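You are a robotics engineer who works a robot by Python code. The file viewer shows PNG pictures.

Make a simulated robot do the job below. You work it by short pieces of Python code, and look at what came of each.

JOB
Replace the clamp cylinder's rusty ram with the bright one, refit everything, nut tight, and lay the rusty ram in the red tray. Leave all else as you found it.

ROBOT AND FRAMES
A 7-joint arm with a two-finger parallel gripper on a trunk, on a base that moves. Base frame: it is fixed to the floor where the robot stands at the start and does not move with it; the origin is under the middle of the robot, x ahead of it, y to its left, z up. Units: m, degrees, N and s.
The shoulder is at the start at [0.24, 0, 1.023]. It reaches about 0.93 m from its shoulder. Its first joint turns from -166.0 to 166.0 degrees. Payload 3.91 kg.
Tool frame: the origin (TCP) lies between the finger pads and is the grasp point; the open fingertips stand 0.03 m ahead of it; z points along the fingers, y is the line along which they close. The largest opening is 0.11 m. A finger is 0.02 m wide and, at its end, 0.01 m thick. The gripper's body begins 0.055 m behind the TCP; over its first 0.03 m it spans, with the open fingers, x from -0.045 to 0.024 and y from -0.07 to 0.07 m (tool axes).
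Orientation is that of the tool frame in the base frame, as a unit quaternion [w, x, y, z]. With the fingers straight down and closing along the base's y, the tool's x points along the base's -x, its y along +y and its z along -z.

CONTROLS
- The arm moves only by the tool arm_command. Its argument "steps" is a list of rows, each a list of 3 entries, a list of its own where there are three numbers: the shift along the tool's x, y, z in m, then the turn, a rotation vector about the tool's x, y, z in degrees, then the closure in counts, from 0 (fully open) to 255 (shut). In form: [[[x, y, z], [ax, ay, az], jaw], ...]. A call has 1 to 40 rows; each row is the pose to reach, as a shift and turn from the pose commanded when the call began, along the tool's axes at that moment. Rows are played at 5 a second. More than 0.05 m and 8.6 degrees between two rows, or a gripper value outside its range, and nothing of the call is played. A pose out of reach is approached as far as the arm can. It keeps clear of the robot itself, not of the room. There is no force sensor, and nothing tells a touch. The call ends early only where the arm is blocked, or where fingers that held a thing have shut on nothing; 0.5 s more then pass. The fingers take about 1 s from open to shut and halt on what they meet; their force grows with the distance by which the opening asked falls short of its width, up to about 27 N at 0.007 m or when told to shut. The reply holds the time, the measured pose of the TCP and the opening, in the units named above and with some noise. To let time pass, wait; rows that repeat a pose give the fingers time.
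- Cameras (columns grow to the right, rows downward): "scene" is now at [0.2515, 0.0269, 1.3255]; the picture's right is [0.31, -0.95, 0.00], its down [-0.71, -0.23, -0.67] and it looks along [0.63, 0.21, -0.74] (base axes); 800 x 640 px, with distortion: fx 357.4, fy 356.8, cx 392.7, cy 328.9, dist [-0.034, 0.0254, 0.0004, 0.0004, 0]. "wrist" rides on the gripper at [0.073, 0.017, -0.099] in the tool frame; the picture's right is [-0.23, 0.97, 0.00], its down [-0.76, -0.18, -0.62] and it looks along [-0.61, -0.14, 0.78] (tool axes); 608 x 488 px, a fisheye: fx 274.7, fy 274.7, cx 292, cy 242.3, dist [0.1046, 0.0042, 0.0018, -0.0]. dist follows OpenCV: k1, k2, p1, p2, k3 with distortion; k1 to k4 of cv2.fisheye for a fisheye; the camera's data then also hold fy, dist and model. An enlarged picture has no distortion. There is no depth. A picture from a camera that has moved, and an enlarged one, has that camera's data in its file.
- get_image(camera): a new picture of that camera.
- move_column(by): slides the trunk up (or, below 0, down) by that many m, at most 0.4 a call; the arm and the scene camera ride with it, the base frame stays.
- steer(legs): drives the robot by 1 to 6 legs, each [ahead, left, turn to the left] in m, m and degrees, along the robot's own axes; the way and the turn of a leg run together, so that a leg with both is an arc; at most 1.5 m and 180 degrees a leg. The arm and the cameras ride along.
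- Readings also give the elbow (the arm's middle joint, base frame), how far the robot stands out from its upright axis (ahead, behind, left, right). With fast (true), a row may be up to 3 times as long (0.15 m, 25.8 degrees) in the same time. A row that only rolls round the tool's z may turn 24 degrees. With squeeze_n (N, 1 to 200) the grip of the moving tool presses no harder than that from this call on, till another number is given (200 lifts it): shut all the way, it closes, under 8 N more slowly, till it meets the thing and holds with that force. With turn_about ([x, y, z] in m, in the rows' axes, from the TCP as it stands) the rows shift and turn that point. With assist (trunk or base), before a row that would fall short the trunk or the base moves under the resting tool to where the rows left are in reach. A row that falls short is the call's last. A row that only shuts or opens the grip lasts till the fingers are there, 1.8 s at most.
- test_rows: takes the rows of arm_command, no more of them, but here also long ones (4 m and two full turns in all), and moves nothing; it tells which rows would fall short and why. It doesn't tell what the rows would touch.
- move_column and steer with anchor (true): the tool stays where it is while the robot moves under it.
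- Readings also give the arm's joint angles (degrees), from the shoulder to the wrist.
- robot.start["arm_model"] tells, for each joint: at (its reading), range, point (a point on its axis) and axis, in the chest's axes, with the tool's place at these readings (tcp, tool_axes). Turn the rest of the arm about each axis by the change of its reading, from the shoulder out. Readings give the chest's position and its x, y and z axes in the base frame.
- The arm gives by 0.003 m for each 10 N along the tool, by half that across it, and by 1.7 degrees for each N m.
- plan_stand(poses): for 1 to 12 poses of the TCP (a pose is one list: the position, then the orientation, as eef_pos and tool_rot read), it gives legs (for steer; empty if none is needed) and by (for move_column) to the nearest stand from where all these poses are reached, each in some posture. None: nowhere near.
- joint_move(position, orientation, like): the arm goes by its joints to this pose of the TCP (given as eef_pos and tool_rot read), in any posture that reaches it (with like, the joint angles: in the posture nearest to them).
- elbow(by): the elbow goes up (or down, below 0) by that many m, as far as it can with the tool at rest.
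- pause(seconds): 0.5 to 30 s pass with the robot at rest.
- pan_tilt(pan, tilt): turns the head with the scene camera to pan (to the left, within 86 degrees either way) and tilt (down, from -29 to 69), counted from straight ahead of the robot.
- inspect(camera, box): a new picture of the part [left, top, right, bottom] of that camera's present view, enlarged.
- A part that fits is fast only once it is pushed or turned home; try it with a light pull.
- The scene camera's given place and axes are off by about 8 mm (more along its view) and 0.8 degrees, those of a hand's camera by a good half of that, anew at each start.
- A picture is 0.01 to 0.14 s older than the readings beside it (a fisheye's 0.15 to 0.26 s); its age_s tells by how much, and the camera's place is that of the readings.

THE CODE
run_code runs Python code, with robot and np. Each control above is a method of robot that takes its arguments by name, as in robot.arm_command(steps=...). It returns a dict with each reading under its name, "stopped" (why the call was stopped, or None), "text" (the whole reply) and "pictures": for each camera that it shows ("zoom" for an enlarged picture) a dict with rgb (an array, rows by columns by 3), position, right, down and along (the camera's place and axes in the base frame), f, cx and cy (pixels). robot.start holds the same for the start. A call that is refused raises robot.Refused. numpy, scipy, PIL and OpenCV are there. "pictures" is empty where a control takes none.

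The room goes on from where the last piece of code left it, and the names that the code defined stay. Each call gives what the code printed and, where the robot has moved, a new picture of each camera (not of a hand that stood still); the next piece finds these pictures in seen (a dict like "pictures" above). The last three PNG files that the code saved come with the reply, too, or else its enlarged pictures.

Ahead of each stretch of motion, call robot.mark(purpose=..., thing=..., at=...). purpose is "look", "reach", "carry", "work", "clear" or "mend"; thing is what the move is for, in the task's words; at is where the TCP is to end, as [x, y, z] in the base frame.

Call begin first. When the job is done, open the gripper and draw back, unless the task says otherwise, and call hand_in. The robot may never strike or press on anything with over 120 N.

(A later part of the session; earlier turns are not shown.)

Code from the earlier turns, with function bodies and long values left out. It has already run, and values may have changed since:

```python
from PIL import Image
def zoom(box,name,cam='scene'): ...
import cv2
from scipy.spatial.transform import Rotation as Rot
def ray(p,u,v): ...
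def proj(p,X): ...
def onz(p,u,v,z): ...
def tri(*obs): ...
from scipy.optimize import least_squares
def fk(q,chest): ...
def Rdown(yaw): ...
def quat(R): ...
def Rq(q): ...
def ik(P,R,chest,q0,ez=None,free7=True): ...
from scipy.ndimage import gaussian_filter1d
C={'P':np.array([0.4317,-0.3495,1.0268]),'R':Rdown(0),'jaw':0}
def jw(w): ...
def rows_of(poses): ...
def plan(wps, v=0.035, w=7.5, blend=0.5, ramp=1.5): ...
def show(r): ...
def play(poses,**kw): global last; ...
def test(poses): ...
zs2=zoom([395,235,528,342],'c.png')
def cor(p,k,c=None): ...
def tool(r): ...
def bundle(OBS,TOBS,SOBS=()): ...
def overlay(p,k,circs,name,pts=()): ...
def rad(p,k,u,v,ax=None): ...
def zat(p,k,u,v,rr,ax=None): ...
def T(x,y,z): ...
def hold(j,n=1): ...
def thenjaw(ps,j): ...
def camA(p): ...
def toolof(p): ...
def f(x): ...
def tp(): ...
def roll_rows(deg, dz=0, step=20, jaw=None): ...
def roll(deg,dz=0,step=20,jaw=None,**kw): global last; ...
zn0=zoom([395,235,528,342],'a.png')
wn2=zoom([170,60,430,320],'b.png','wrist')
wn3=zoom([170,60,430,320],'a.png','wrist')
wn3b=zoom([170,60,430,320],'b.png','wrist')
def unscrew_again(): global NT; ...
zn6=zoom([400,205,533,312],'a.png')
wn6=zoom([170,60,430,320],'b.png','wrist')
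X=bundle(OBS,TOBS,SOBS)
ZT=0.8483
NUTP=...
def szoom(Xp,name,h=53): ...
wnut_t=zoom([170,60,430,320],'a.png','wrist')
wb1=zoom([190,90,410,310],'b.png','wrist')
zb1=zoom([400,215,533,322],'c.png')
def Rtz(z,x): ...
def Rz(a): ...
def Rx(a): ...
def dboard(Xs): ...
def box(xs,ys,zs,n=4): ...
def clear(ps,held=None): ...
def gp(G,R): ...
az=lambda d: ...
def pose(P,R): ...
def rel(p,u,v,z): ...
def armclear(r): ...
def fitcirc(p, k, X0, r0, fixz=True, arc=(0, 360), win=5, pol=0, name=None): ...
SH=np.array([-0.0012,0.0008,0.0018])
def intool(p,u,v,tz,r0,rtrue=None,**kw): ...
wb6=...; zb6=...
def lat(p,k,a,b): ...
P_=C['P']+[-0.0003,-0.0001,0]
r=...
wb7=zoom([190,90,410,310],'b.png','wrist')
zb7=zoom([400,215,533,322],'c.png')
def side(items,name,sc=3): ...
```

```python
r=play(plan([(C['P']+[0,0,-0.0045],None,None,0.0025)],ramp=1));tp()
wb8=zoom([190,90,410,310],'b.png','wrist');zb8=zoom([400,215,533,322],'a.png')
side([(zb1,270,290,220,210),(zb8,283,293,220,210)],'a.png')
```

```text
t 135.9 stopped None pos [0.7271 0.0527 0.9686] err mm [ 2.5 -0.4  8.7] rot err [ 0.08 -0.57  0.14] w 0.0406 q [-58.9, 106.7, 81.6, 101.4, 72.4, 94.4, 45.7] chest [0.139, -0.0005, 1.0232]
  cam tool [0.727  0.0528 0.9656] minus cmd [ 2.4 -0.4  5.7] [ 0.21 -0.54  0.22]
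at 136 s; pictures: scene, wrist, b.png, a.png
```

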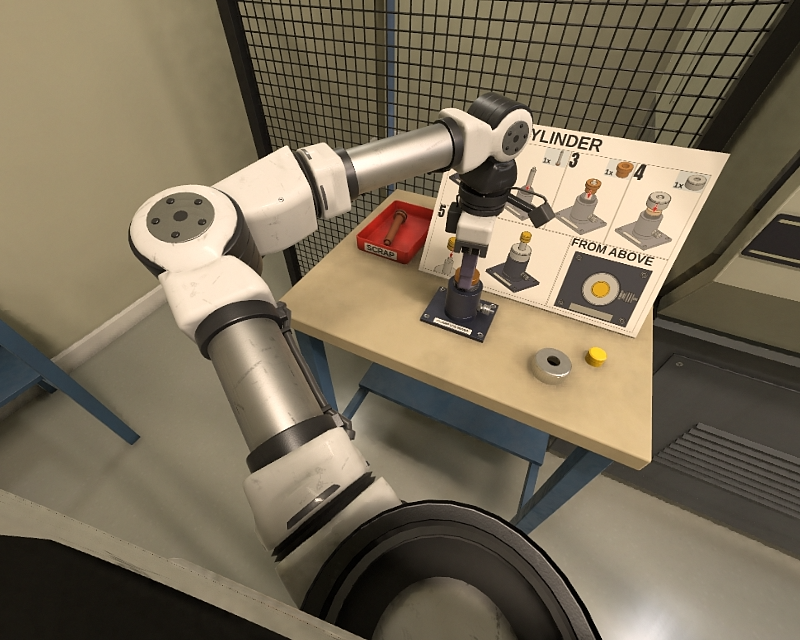

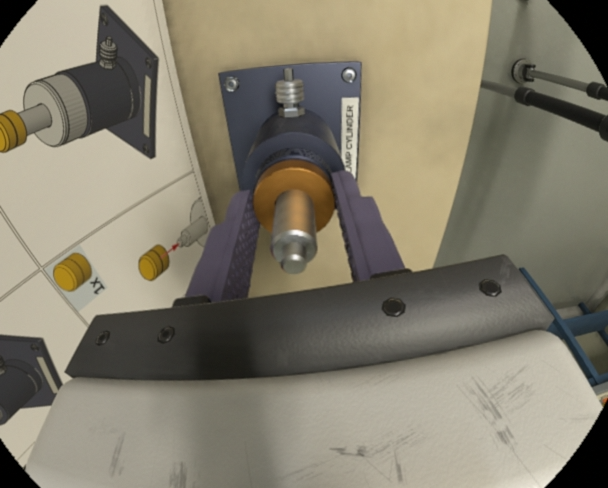

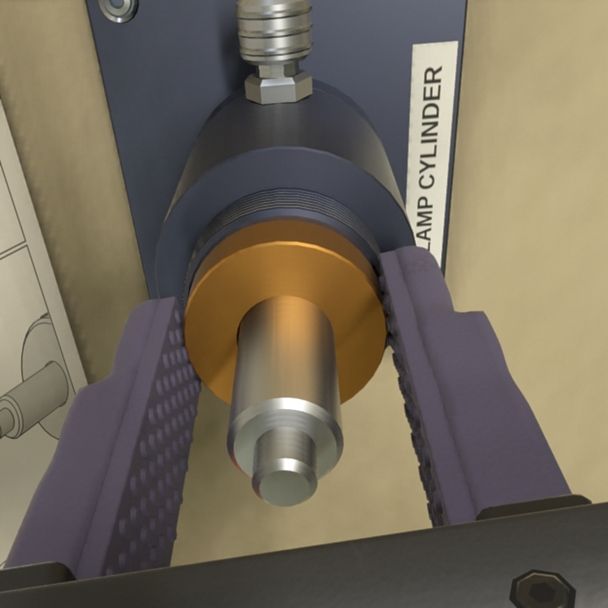

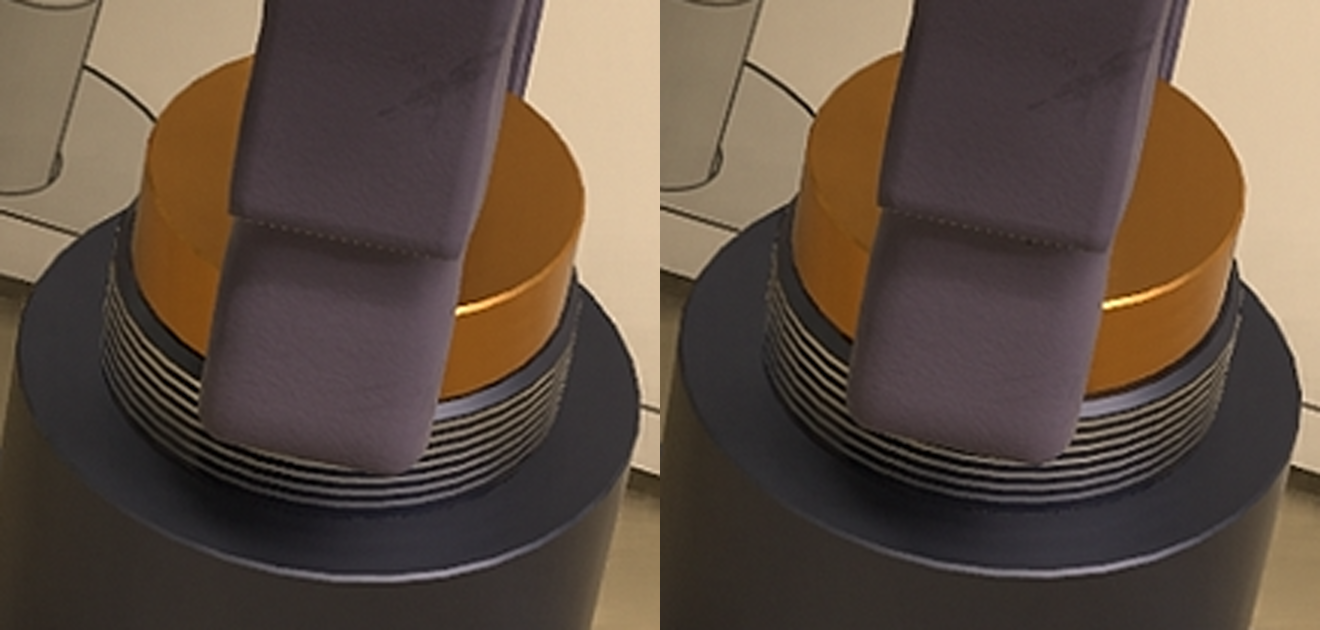

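```python
AXB=C['P'][:2].copy()
robot.mark(purpose='clear',thing='bush',at=[0.727,0.053,1.03])
r=play([(C['P']+[0,0,0.005],C['R'],255),(C['P']+[0,0,0.0098],C['R'],255),(C['P']+[0,0,0.0098],C['R'],jw(0.062))]);tp()
wb9=zoom([190,90,410,310],'b.png','wrist');P9=C['P'].copy()
N=NUTP+SH+[0,0,0.001]
robot.mark(purpose='reach',thing='nut',at=[float(v) for v in N])
ps=plan([(C['P']+[0,0,0.03],Rdown(92),None,0.02),(C['P']+[0,0,0.068],Rdown(105),jw(0.07)),(N+[0.025,0.05,0.135],Rdown(160),jw(0.078)),(N+[0,0,0.045],Rdown(198),None),(N+[0,0,0.002],Rdown(200),jw(0.072),0.014),(N,None,None,0.002)],w=8)
if 'every row' in test(ps):
    r=play(ps);tp()
    wn7=zoom([170,60,430,320],'b.png','wrist');zb9=zoom([400,215,533,322],'c.png')
    side([(zn6,270,352,220,210),(zb9,283,293,220,210)],'a.png')
    for n,p in dict(wn6=wn6,wnut_t=wnut_t,wn7=wn7).items():print(n,intool(p,287,392,0.008,0.0105,0.0105,win=8))
```

```text
t 137.0 stopped None pos [0.7274 0.0529 0.9685] err mm [ 2.8 -0.2 -1.2] rot err [-0.08 -0.08  0.22] w 0.0624 q [-58.8, 106.8, 81.5, 101.1, 71.9, 94.7, 45.8] chest [0.1387, -0.0003, 1.0236]
  cam tool [0.7271 0.0527 0.9651] minus cmd [ 2.5 -0.5 -4.6] [0.03 0.   0.22]
21 every row is in reach
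t 141.7 stopped None pos [ 0.6439 -0.1073  0.8837] err mm [ 2.   1.8 -2.3] rot err [0.23 0.04 0.04] w 0.0723 q [-45.3, 105.5, 88.7, 119.3, 75.9, 83.8, -93.1] chest [0.1388, -0.0003, 1.0237]
  cam tool [ 0.6455 -0.1095  0.8827] minus cmd [ 3.6 -0.4 -3.3] [0.09 0.03 0.18]
wn6 (array([ 0.0006, -0.0012, -0.0093]), np.float64(0.010373091891556295), 0.01)
wnut_t (array([-0.0021, -0.0004, -0.0106]), np.float64(0.010241796502695811), 0.06)
wn7 (array([-0.0029, -0.003 , -0.0109]), np.float64(0.010217970312110804), 0.04)
at 142 s; pictures: scene, wrist, b.png, c.png, a.png
```

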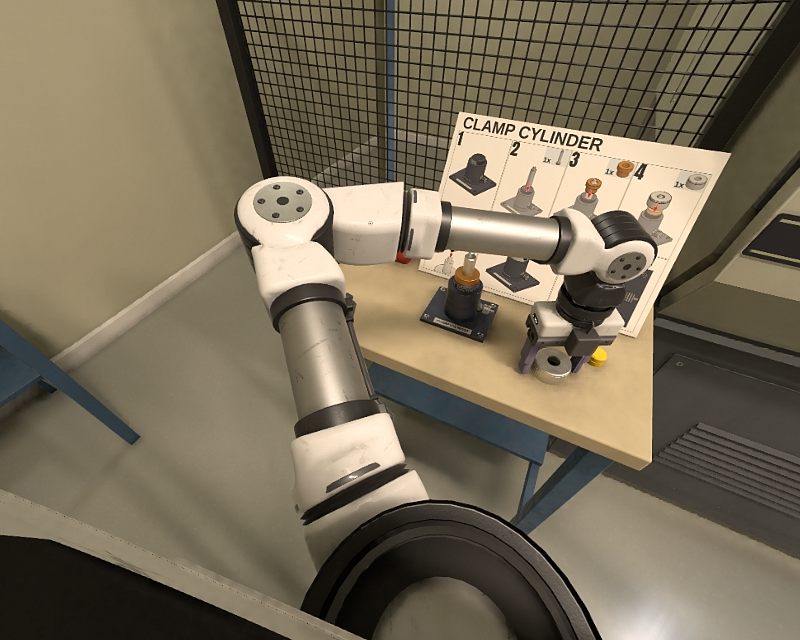

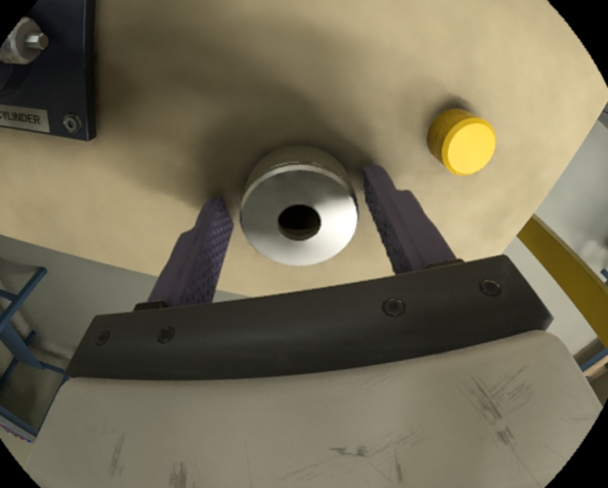

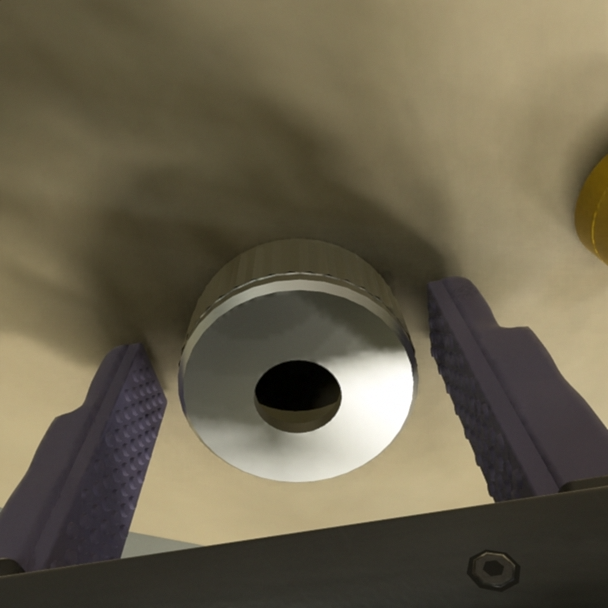

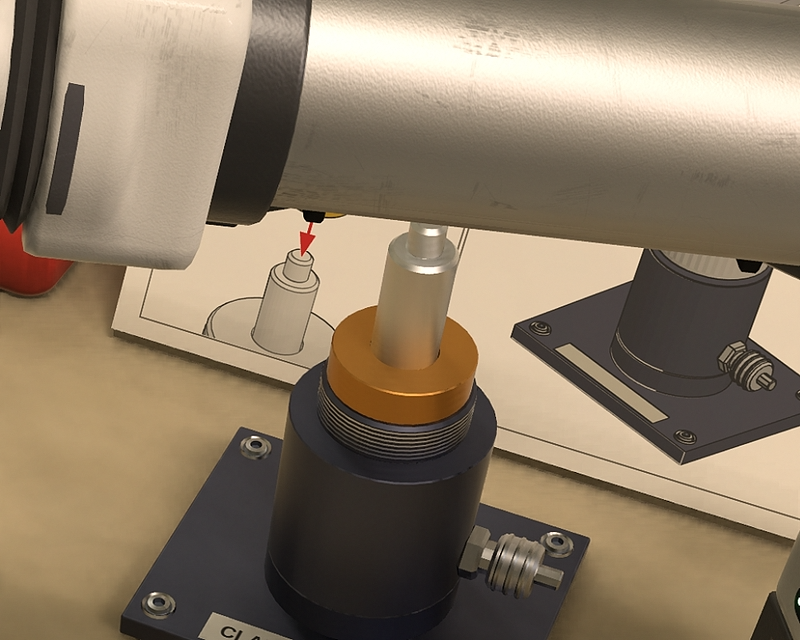

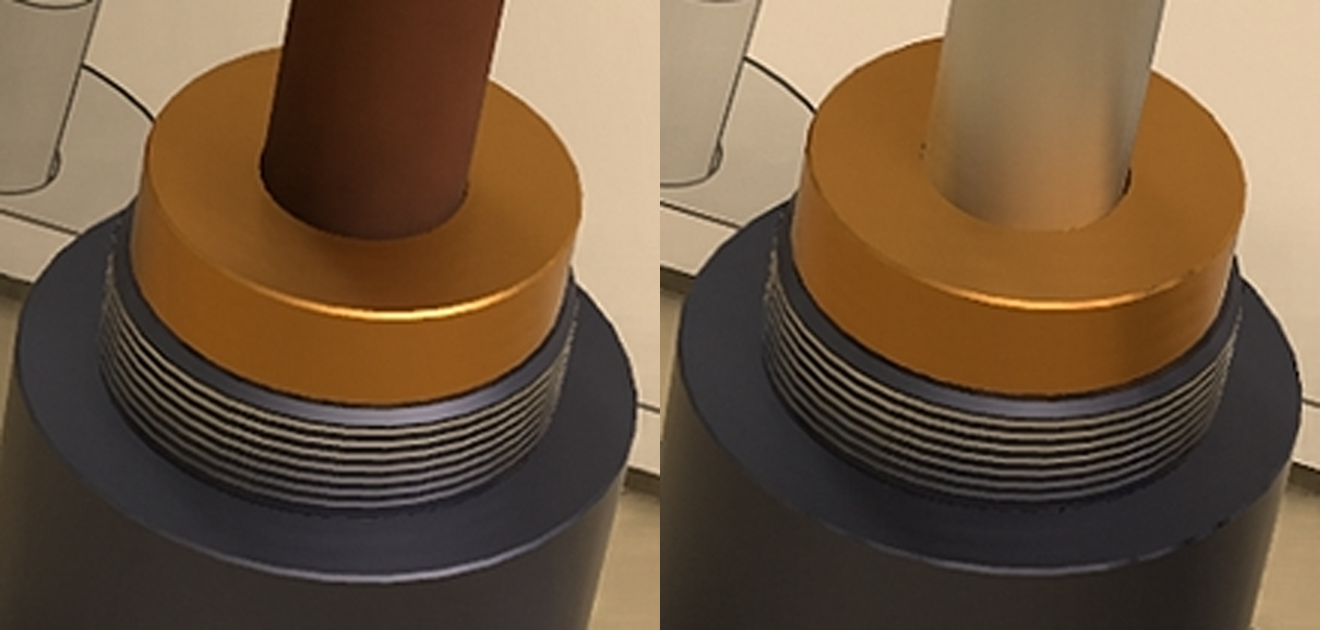

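```python
N=C['P']+[-0.0008,-0.0026,0.0005]
r=play([(N,C['R'],jw(0.067)),(N,C['R'],255)]);tp()
wn8=zoom([170,60,430,320],'a.png','wrist');print(intool(wn8,287,392,0.008,0.0105,0.0105,win=8))
assert 0.054<r['width']<0.057
AXN=np.array([0.7243,0.0536])
H=np.array([*AXN,N[2]+(0.9885+0.005-ZT)])
robot.mark(purpose='carry',thing='nut',at=[0.727,0.053,0.966])
ps=plan([(N+[0,0,0.02],Rdown(202),None,0.015),(np.array([N[0]+0.02,N[1]+0.04,H[2]-0.005]),Rdown(245),None),(H+[-0.025,-0.05,0.012],Rdown(275),None),(H+[0,0,0.004],Rdown(305),None,0.025),(H,None,None,0.002)],w=8)
if 'every row' in test(ps):
    r=play(ps);tp()
    wn9=zoom([170,60,430,320],'b.png','wrist');zn9=zoom([400,205,533,312],'c.png')
```

```text
t 143.0 stopped None pos [ 0.6433 -0.1121  0.8845] err mm [ 2.2 -0.4 -2. ] rot err [ 0.47 -0.03  0.04] w 0.0556 q [-44.8, 105.6, 88.7, 119.3, 75.8, 83.8, -93.5] chest [0.1387, -0.0003, 1.0237]
  cam tool [ 0.6463 -0.1117  0.8834] minus cmd [ 5.2  0.  -3.1] [ 0.22 -0.02  0.19]
(array([-0.002 , -0.0002, -0.0108]), np.float64(0.010223086618854545), 0.06)
18 every row is in reach
t 146.8 stopped None pos [0.7261 0.0542 1.0297] err mm [ 1.8  0.6 -2. ] rot err [ 0.2  -0.11 -0.03] w 0.0556 q [-59.2, 116.9, 81.8, 96.2, 62.5, 94.6, -164.8] chest [0.1389, -0.0003, 1.0238]
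  cam tool [0.7284 0.0545 1.0278] minus cmd [ 4.1  0.9 -3.9] [ 0.37 -0.23  0.24]
at 147 s; pictures: scene, wrist, a.png, b.png, c.png
```

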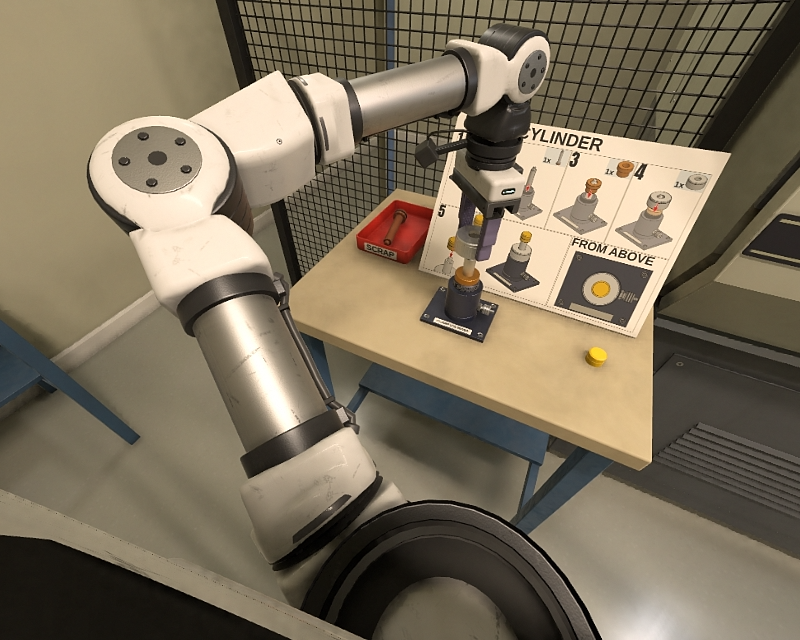

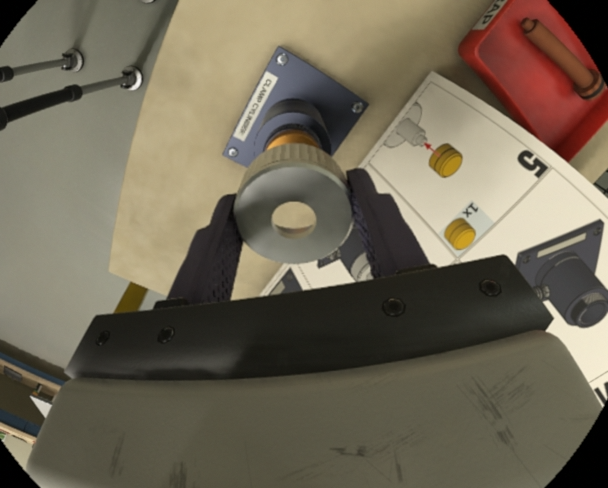

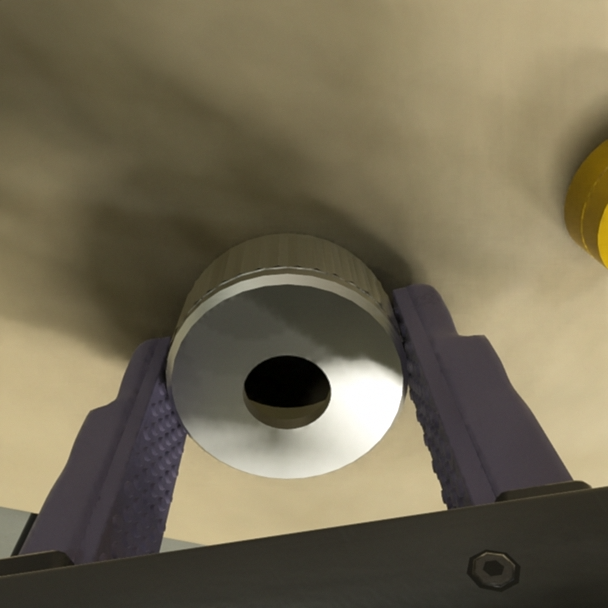

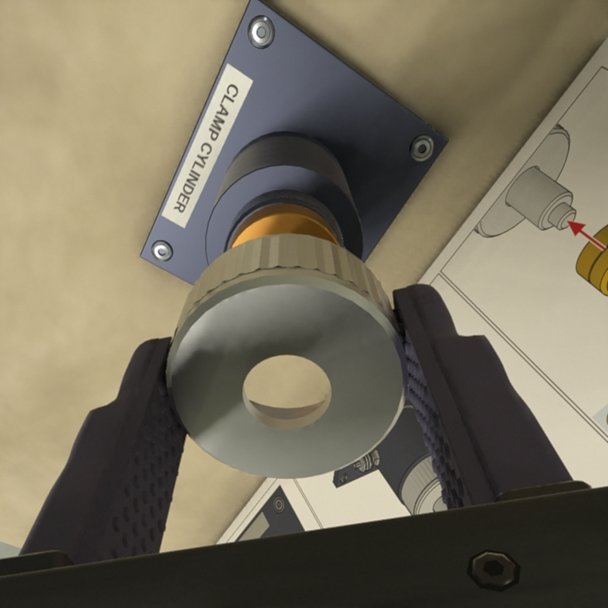

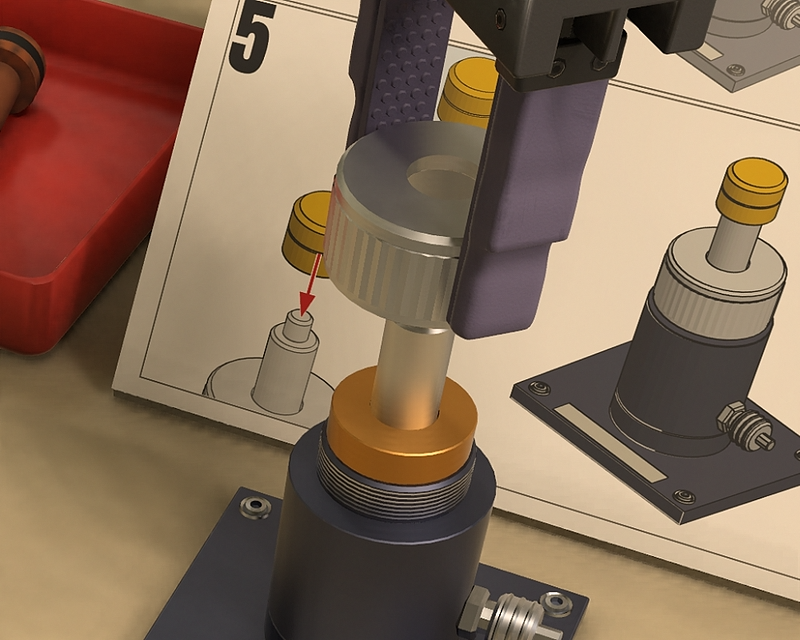

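```python
def pnp(p,obs):
    q=cor(p,'w');P,R=toolof(p);A=camA(q);t=R.T@(q['position']-P);Rc=R.T@A
    def f(x):
        R2=Rot.from_rotvec(x[3:]).as_matrix()@R;q2=dict(q);q2['position']=P+x[:3]+R2@t;q2['right'],q2['down'],q2['along']=(R2@Rc).T
        return np.concatenate([(proj(q2,[X[n] for n in obs])-np.array(list(obs.values()))).ravel()/0.7,x[3:]/np.array([0.0012,0.0012,0.02])])
    o=least_squares(f,np.zeros(6),x_scale=0.001);return P+o.x[:3],np.degrees(o.x[3:]).round(2),round(o.cost,1)
print('wn3',pnp(wn3,dict(FL=(255,28),FR=(132,302),BL=(464,180))))
print('wn3b',pnp(wn3b,dict(FL=(370,46),FR=(109,216),BL=(456,276),arrow=(556,429))))
print('wn2',pnp(wn2,dict(FL=(232,32),FR=(142,317),BL=(462,158))))
print('wn6',pnp(wn6,dict(FL=(266,24),FR=(165,243),BL=(427,142),arrow=(573,216))))
print('wn9',pnp(wn9,dict(FL=(261,32),FR=(162,250),BL=(422,148),arrow=(567,222))))
print('scene left edge',rad(zn6,'s',319,205),rad(zn9,'s',327.5,219),'thread',lat(zn6,'s',(304,465),(460,475)),lat(zn9,'s',(317,462),(474,472)))
print(zat(zn9,'s',420,327,0.0287),C['P'])
```

```text
wn3 (array([0.7292, 0.0526, 0.9617]), array([-0.  ,  0.  , -0.03]), np.float64(0.0))
wn3b (array([0.7282, 0.0528, 0.9613]), array([ 0.  , -0.  ,  0.06]), np.float64(0.3))
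wn2 (array([0.729 , 0.0522, 0.9605]), array([-0.  ,  0.  , -6.25]), np.float64(15.4))
wn6 (array([0.7277, 0.053 , 1.0306]), array([-0.01,  0.01,  0.25]), np.float64(1.1))
wn9 (array([0.7283, 0.0549, 1.0298]), array([-0.01,  0.  ,  0.08]), np.float64(1.9))
scene left edge (0.0284, 1.0092) (0.0295, 1.004) thread (-0.45, 44.5, 0.9242) (-0.3, 44.6, 0.9247)
0.9939 [0.7243 0.0536 1.0317]
at 147 s; pictures: none, as the robot has not moved
```

```python
P_=C['P']+[0,-0.0014,0]
r=play(plan([(P_+[0,0,-0.012],None,None,0.01),(P_+[0,0,-0.031],None,None,0.01),(P_+[0,0,-0.04],None,None,0.004),(P_+[0,0,-0.045],None,None,0.006)],ramp=1))
if r['eef_pos'][2]-C['P'][2]<0.002:
    r=play(plan([(P_+[0,0,-0.067],None,None,0.005)],ramp=1))
tp();wn10=zoom([170,60,430,320],'b.png','wrist');zn10=zoom([395,235,528,342],'c.png')
```

```text
t 148.5 stopped None pos [0.726  0.054  0.9844] err mm [ 1.7  1.8 -2.3] rot err [ 0.2  -0.11 -0.03] w 0.0556 q [-59.5, 114.2, 85.2, 100.1, 65.5, 90.3, -166.4] chest [0.1389, -0.0003, 1.0238]
t 150.0 stopped None pos [0.7259 0.0531 0.9652] err mm [1.6 0.9 0.5] rot err [ 0.1  -0.05 -0.03] w 0.0556 q [-59.4, 113.1, 86.8, 101.2, 66.9, 88.6, -166.9] chest [0.1385, -0.0003, 1.024]
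  cam tool [0.7285 0.0527 0.9642] minus cmd [ 4.2  0.5 -0.5] [ 0.22 -0.17  0.15]
at 150 s; pictures: scene, wrist, b.png, c.png
```

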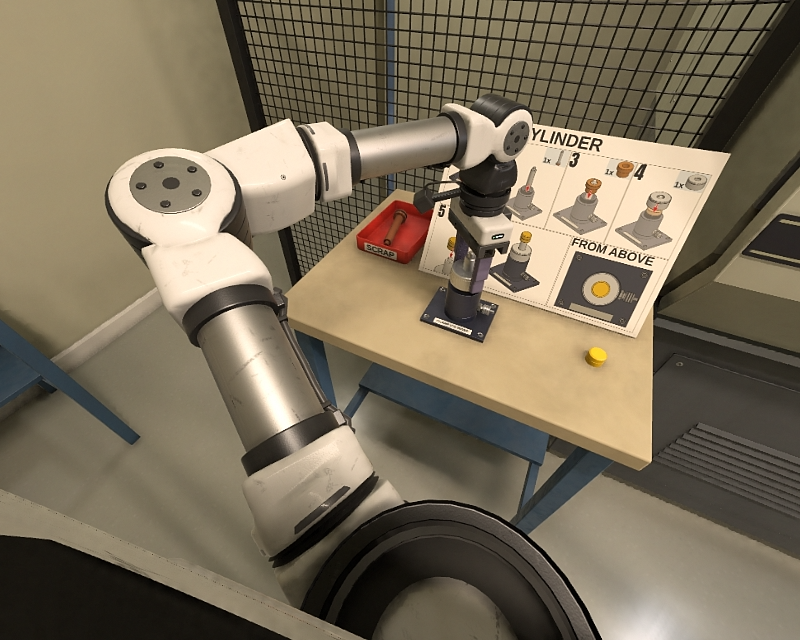

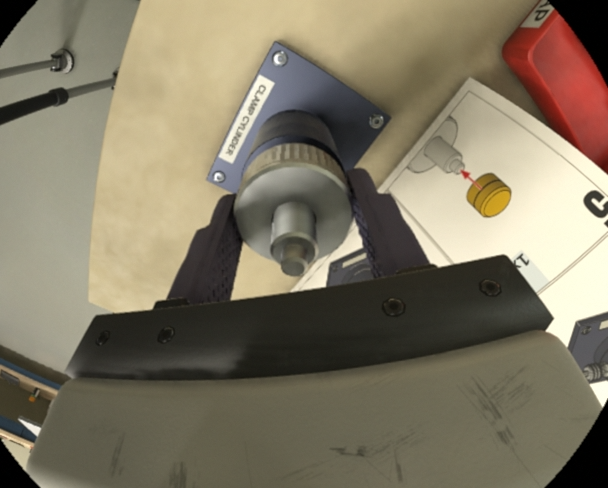

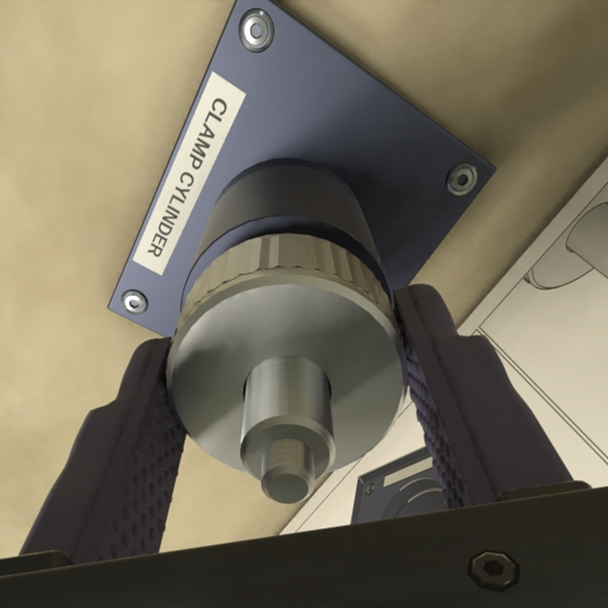

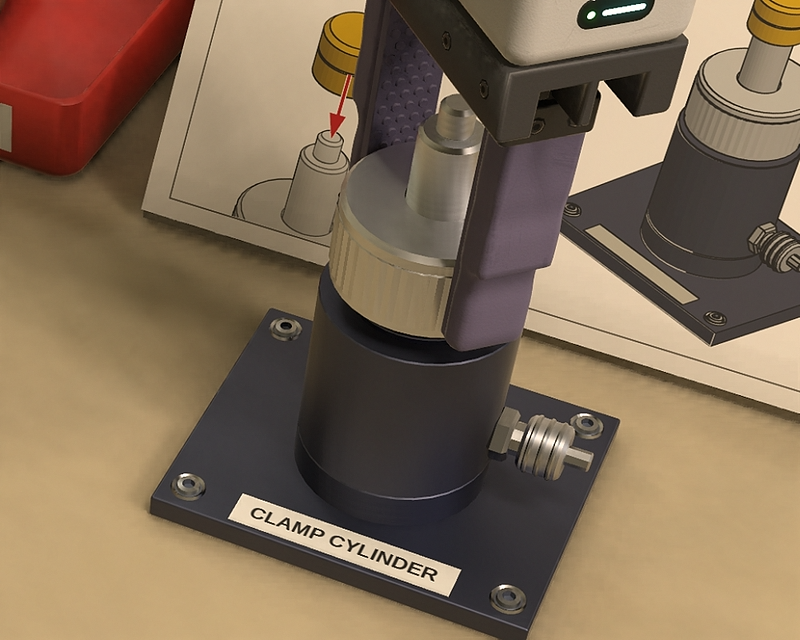

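```python
robot.mark(purpose='work',thing='nut',at=[0.727,0.053,0.964])
r=roll(-330,-0.0012,step=18);tp()
zm1=zoom([395,235,528,342],'c.png');wm1=zoom([170,60,430,320],'b.png','wrist')
side([(zn0,290,200,200,190),(zn10,303,204,200,190),(zm1,303,204,200,190)],'a.png',2)
```

```text
t 154.4 stopped None pos [0.7267 0.0528 0.9652] err mm [2.4 0.6 1.7] rot err [-0.02 -0.11  0.29] w 0.0556 q [-57.7, 100.9, 77.3, 101.4, 76.8, 100.0, 159.1] chest [0.1387, -0.0003, 1.0239]
  cam tool [0.7282 0.0522 0.9628] minus cmd [ 3.9 -0.  -0.7] [ 0.13 -0.17  0.38]
at 154 s; pictures: scene, wrist, c.png, b.png, a.png
```

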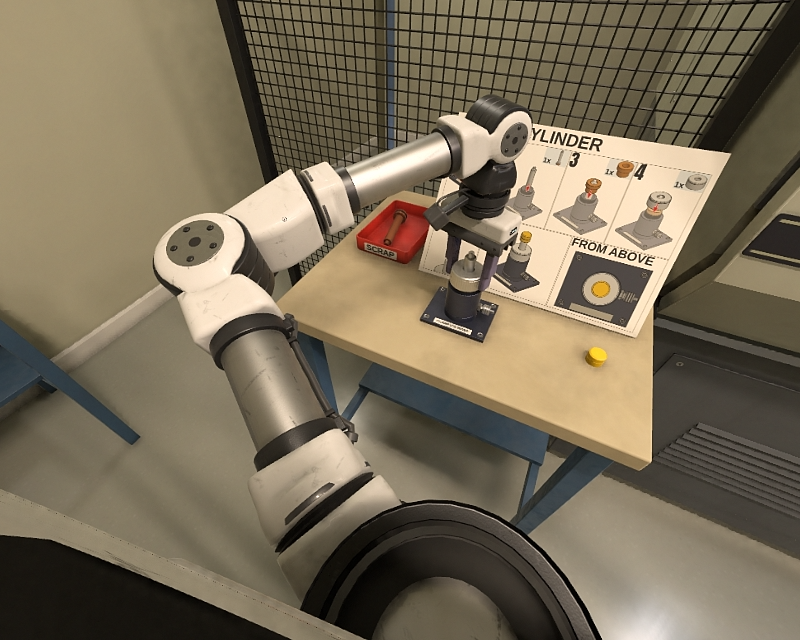

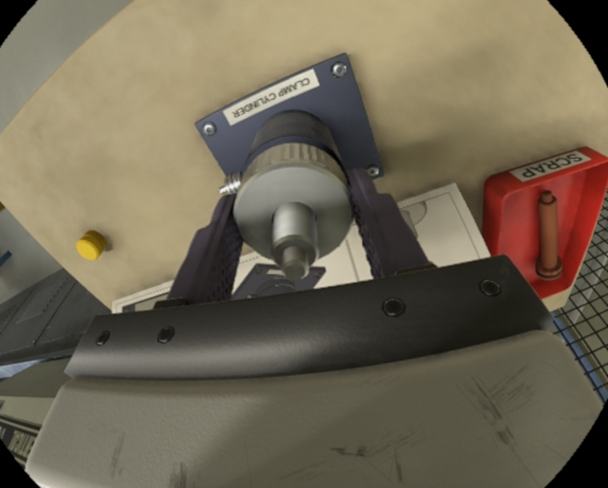

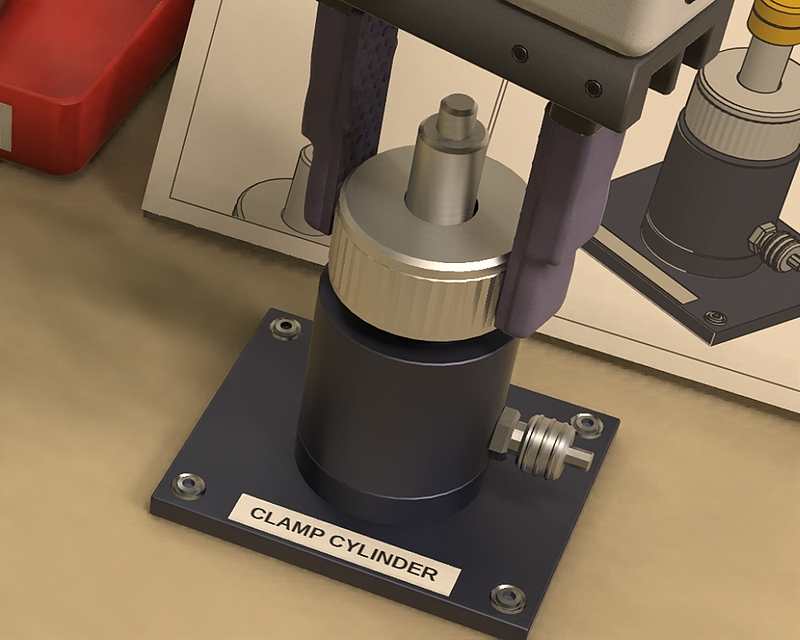

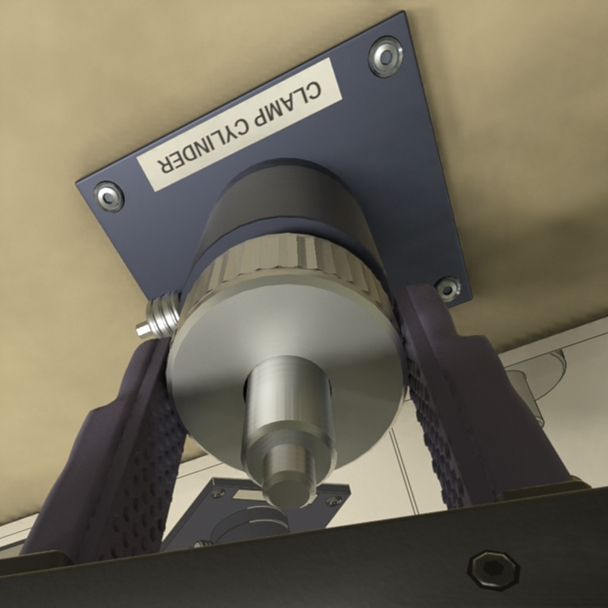

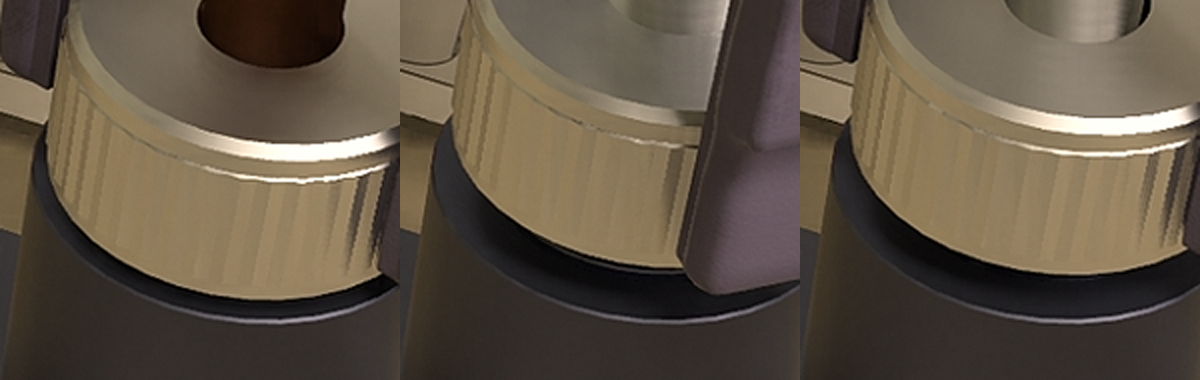

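```python
def gap(p,x0):
    g=p['rgb'].astype(float);col=g[300:390,x0:x0+16].mean(1);d=np.gradient(col[:,0]);i=d.argmin()
    w=np.clip(-d[i-2:i+3],0,None);e1=(w*np.arange(i-2,i+3)).sum()/w.sum()
    b=col[:,2];j=i+5+b[i+5:i+40].argmax();w=np.clip(b[j-2:j+3]-b[j-2:j+3].min(),0,None);e2=(w*np.arange(j-2,j+3)).sum()/w.sum()
    return round(e2-e1,2)
print('tight',gap(zn0,410),gap(zs2,410),'now',gap(zm1,423))
def regrip(up):
    play([(C['P']+[0,0,up],C['R'],jw(0.068))]*(2 if up else 1))
    roll(330,0,step=23.5)
    play(hold(255))
for k,up in enumerate((0.003,0)):
    regrip(up);r=roll(-330,-0.0014,step=21);tp()
    zm=zoom([395,235,528,342],'ab'[k]+'.png');print('gap',gap(zm,423))
    if r['stopped']:break
```

```text
tight 10.98 10.92 now 23.49
t 155.2 stopped None pos [0.7267 0.0522 0.9641] err mm [ 2.4  0.  -2.4] rot err [-0.02 -0.11  0.18] w 0.0683 q [-57.8, 100.9, 77.2, 101.6, 76.7, 100.0, 159.0] chest [0.1387, -0.0003, 1.0238]
t 158.9 stopped None pos [0.7269 0.0518 0.9638] err mm [ 2.6 -0.4 -2.7] rot err [0.31 0.1  0.23] w 0.0683 q [-59.3, 112.4, 86.3, 101.5, 67.5, 89.2, -167.5] chest [0.1388, -0.0003, 1.0233]
t 160.0 stopped None pos [0.7268 0.0522 0.9645] err mm [ 2.5  0.  -2. ] rot err [ 0.36 -0.06  0.23] w 0.0557 q [-59.4, 112.4, 86.3, 101.5, 67.6, 89.1, -167.5] chest [0.1389, -0.0002, 1.0233]
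t 163.8 stopped None pos [0.7273 0.0532 0.9638] err mm [ 3.   1.  -1.3] rot err [ 0.25  0.06 -0.18] w 0.0557 q [-57.6, 100.3, 77.1, 101.5, 77.3, 100.4, 159.2] chest [0.1387, -0.0003, 1.024]
  cam tool [0.7266 0.0512 0.9616] minus cmd [ 2.3 -1.  -3.5] [ 0.17 -0.15  0.02]
gap 19.75
t 164.6 stopped None pos [0.7261 0.0516 0.9631] err mm [ 1.8 -0.6 -2. ] rot err [ 0.25  0.06 -0.18] w 0.0685 q [-57.7, 100.3, 77.1, 101.7, 77.3, 100.4, 159.1] chest [0.1387, -0.0003, 1.024]
t 168.2 stopped None pos [0.7259 0.0518 0.9636] err mm [ 1.6 -0.4 -1.5] rot err [ 0.26 -0.    0.08] w 0.0685 q [-59.5, 114.4, 88.0, 101.5, 65.8, 87.2, -166.6] chest [0.1387, -0.0003, 1.0232]
t 169.4 stopped None pos [0.7264 0.0533 0.9636] err mm [ 2.1  1.1 -1.5] rot err [ 0.26 -0.    0.23] w 0.0555 q [-59.5, 114.4, 88.1, 101.5, 65.9, 87.1, -166.6] chest [0.1387, -0.0003, 1.0232]
t 173.2 stopped None pos [0.725  0.0521 0.9615] err mm [ 0.7 -0.1 -2.2] rot err [ 0.    0.   -0.29] w 0.0555 q [-57.4, 98.9, 76.2, 101.6, 78.4, 101.6, 159.0] chest [0.1408, 0.0012, 1.0236]
  cam tool [0.7281 0.0536 0.9591] minus cmd [ 3.8  1.4 -4.6] [ 0.19 -0.09  0.03]
gap 16.05
at 173 s; pictures: scene, wrist, a.png, b.png
```

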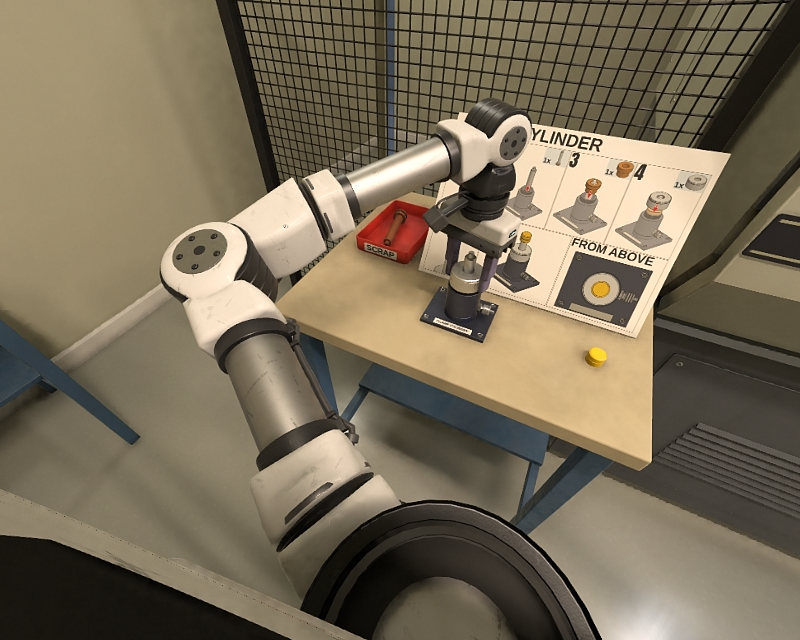

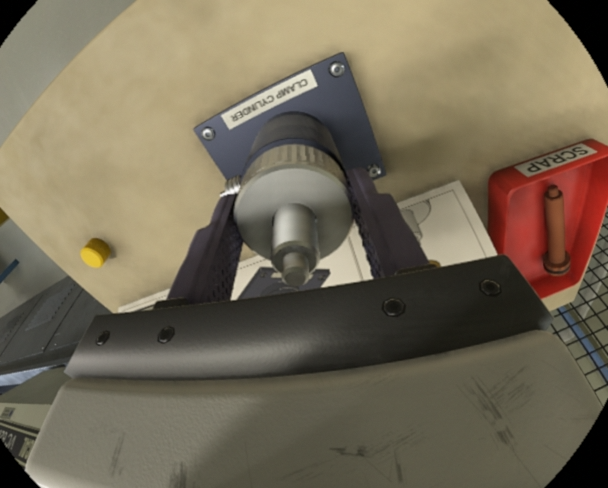

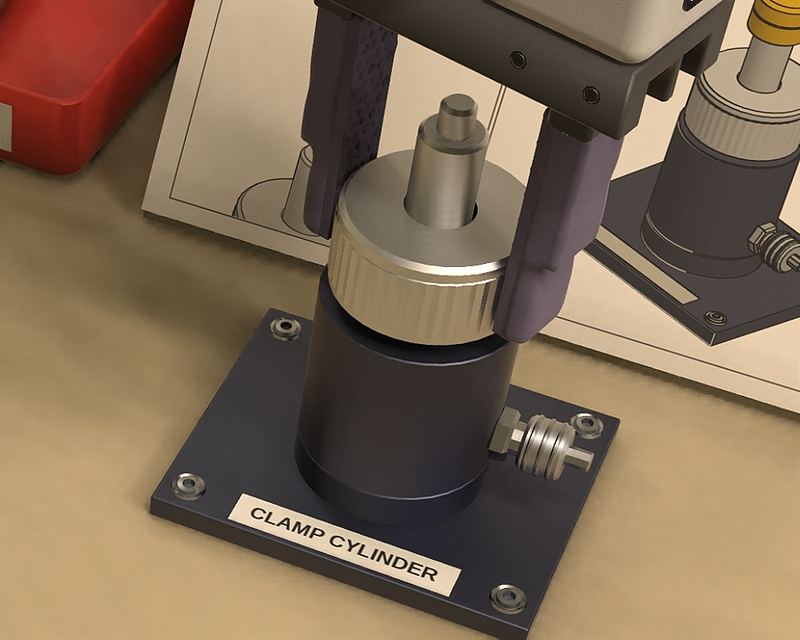

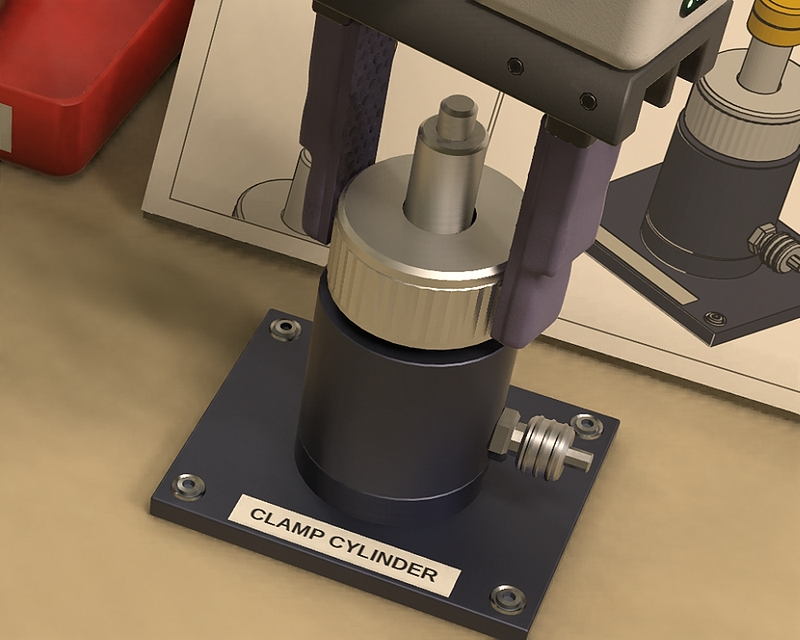

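```python
robot.mark(purpose='work',thing='nut',at=[0.727,0.053,0.96])
regrip(0);r=roll(-330,-0.0014,step=21);tp()
zm=zoom([395,235,528,342],'a.png');print('gap',gap(zm,423))
assert r['stopped'] is None
play(hold(jw(0.068)));roll(190,0,step=23.5);play(hold(255));tp()
wm2=zoom([230,130,360,200],'a.png','wrist')
r=roll(-150,-0.0005,step=11);tp()
zm=zoom([395,235,528,342],'c.png');print('gap',gap(zm,423));wm3=zoom([230,130,360,200],'b.png','wrist')
```

```text
t 174.2 stopped None pos [0.725  0.052  0.9615] err mm [ 0.7 -0.2 -2.2] rot err [ 0.    0.   -0.29] w 0.0686 q [-57.4, 98.9, 76.2, 101.6, 78.4, 101.6, 159.0] chest [0.1407, 0.0011, 1.0236]
t 178.1 stopped None pos [0.7246 0.0517 0.9611] err mm [ 0.3 -0.5 -2.6] rot err [ 0.26 -0.    0.23] w 0.0686 q [-59.4, 112.3, 86.6, 101.7, 67.7, 88.8, -167.5] chest [0.1386, 0.0013, 1.0235]
t 179.3 stopped None pos [0.7251 0.0522 0.961 ] err mm [ 0.8  0.  -2.7] rot err [ 0.36 -0.06  0.23] w 0.0556 q [-59.4, 112.3, 86.7, 101.6, 67.8, 88.7, -167.5] chest [0.1386, 0.0013, 1.0235]
t 183.5 stopped None pos [0.7265 0.0529 0.9604] err mm [ 2.2  0.7 -1.9] rot err [-0.02 -0.11  0.04] w 0.0556 q [-57.8, 99.9, 77.2, 101.9, 77.7, 100.2, 159.0] chest [0.1388, -0.0001, 1.0233]
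  cam tool [0.7278 0.0529 0.9577] minus cmd [ 3.5  0.7 -4.6] [ 0.15 -0.27  0.06]
gap 12.32
t 185.1 stopped None pos [0.7253 0.0522 0.9602] err mm [ 1.   0.  -2.1] rot err [-0.02 -0.11  0.04] w 0.0684 q [-57.7, 100.0, 77.2, 101.7, 77.6, 100.3, 159.1] chest [0.1386, -0.0002, 1.0234]
t 187.6 stopped None pos [0.7251 0.0522 0.9605] err mm [ 0.8  0.  -1.8] rot err [ 0.21 -0.14  0.18] w 0.0684 q [-59.1, 109.5, 84.6, 101.6, 70.0, 91.3, -28.5] chest [0.1385, -0.0002, 1.023]
t 188.7 stopped None pos [0.7252 0.0523 0.9603] err mm [ 0.9  0.1 -2. ] rot err [ 0.21 -0.14  0.18] w 0.0555 q [-59.1, 109.5, 84.6, 101.6, 70.0, 91.3, -28.4] chest [0.1386, -0.0002, 1.0229]
  cam tool [0.7278 0.0512 0.9582] minus cmd [ 3.5 -1.  -4.1] [0.07 0.06 0.35]
t 192.1 stopped None pos [0.7253 0.0521 0.9597] err mm [ 1.  -0.1 -2.1] rot err [ 0.04 -0.34  1.21] w 0.0558 q [-58.3, 102.4, 79.2, 102.0, 75.8, 97.5, 118.3] chest [0.1387, -0.0002, 1.0237]
  cam tool [0.7284 0.0529 0.9586] minus cmd [ 4.1  0.7 -3.2] [ 0.16 -0.36  1.42]
gap 10.9
at 192 s; pictures: scene, wrist, a.png, c.png, b.png
```

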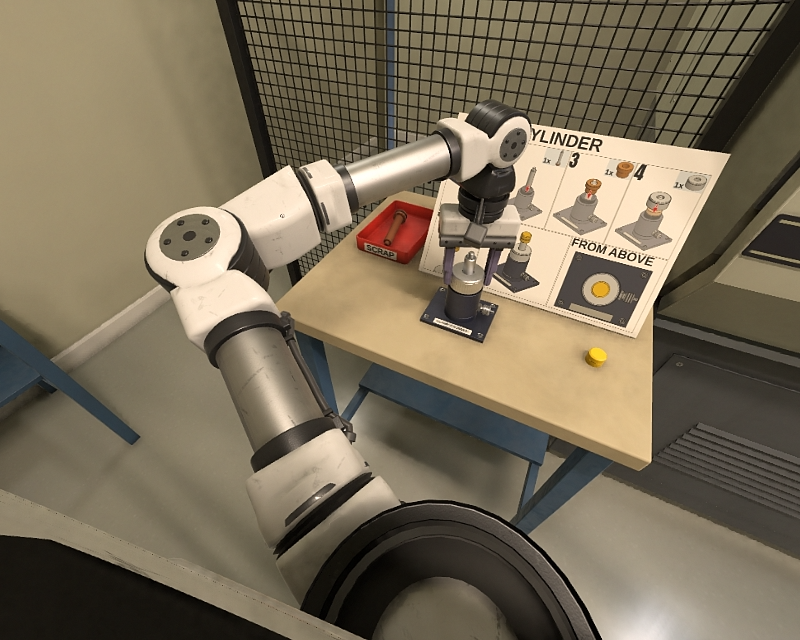

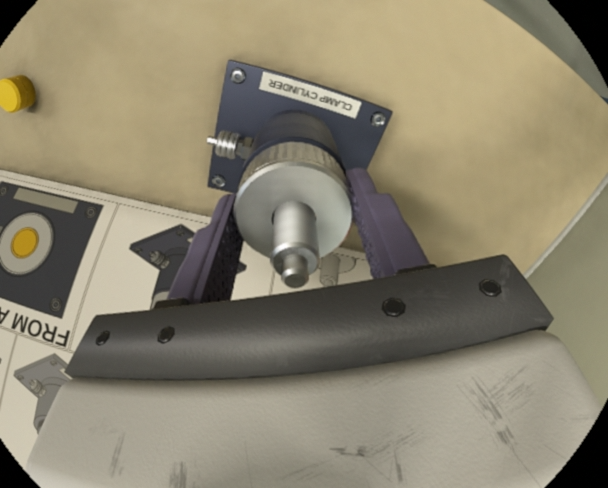

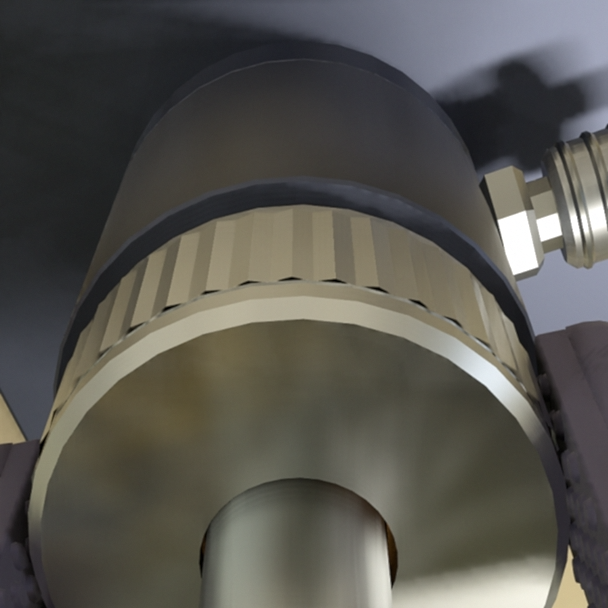

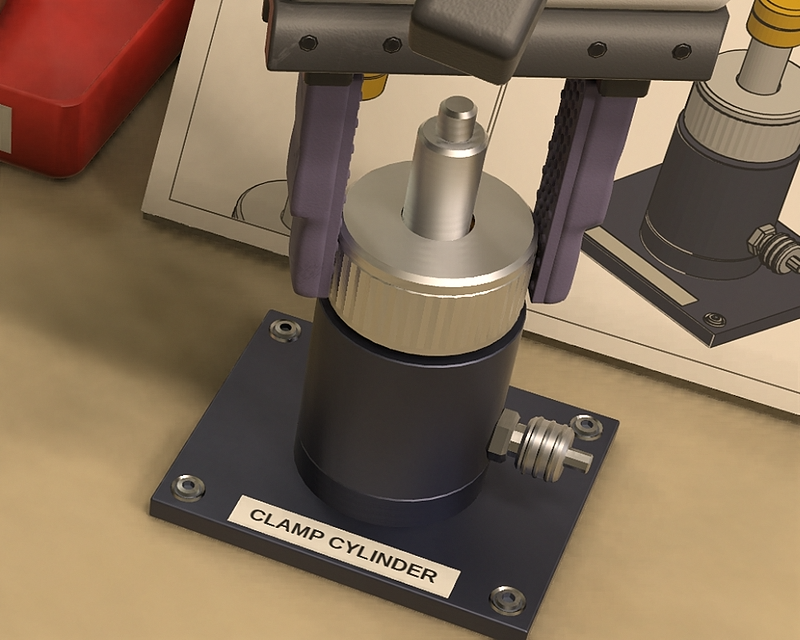

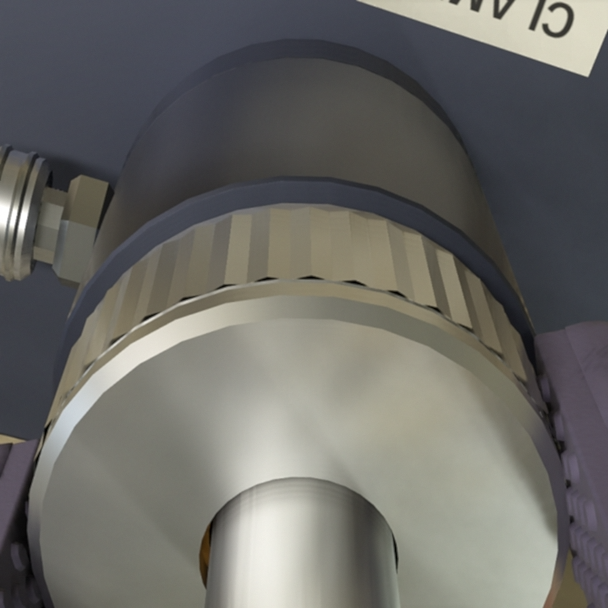

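```python
r=roll(-25,0,step=7);tp()
zm2=zoom([395,235,528,342],'c.png');print('gap',gap(zm2,423))
side([(zm,330,250,200,120),(zm2,330,250,200,120)],'a.png',3)
def prof(p):
    g=p['rgb'][305:335,370:500].astype(float).mean((0,2));return g-gaussian_filter1d(g,6)
a,b=prof(zm),prof(zm2);print([(k,round(float(np.corrcoef(a[10:-10],np.roll(b,k)[10:-10])[0,1]),2)) for k in range(-8,9)])
```

```text
t 193.3 stopped None pos [0.7265 0.0536 0.9602] err mm [ 2.2  1.4 -1.6] rot err [-0.02 -0.23  1.4 ] w 0.0555 q [-57.9, 100.5, 77.8, 101.8, 77.2, 99.4, 142.8] chest [0.1386, -0.0003, 1.0237]
  cam tool [0.7284 0.0521 0.9581] minus cmd [ 4.1 -0.1 -3.7] [ 0.07 -0.29  1.6 ]
gap 10.92
[(-8, -0.28), (-7, -0.41), (-6, -0.48), (-5, -0.48), (-4, -0.43), (-3, -0.33), (-2, -0.17), (-1, 0.08), (0, 0.35), (1, 0.57), (2, 0.68), (3, 0.64), (4, 0.51), (5, 0.34), (6, 0.12), (7, -0.13), (8, -0.4)]
at 193 s; pictures: scene, wrist, c.png, a.png
```

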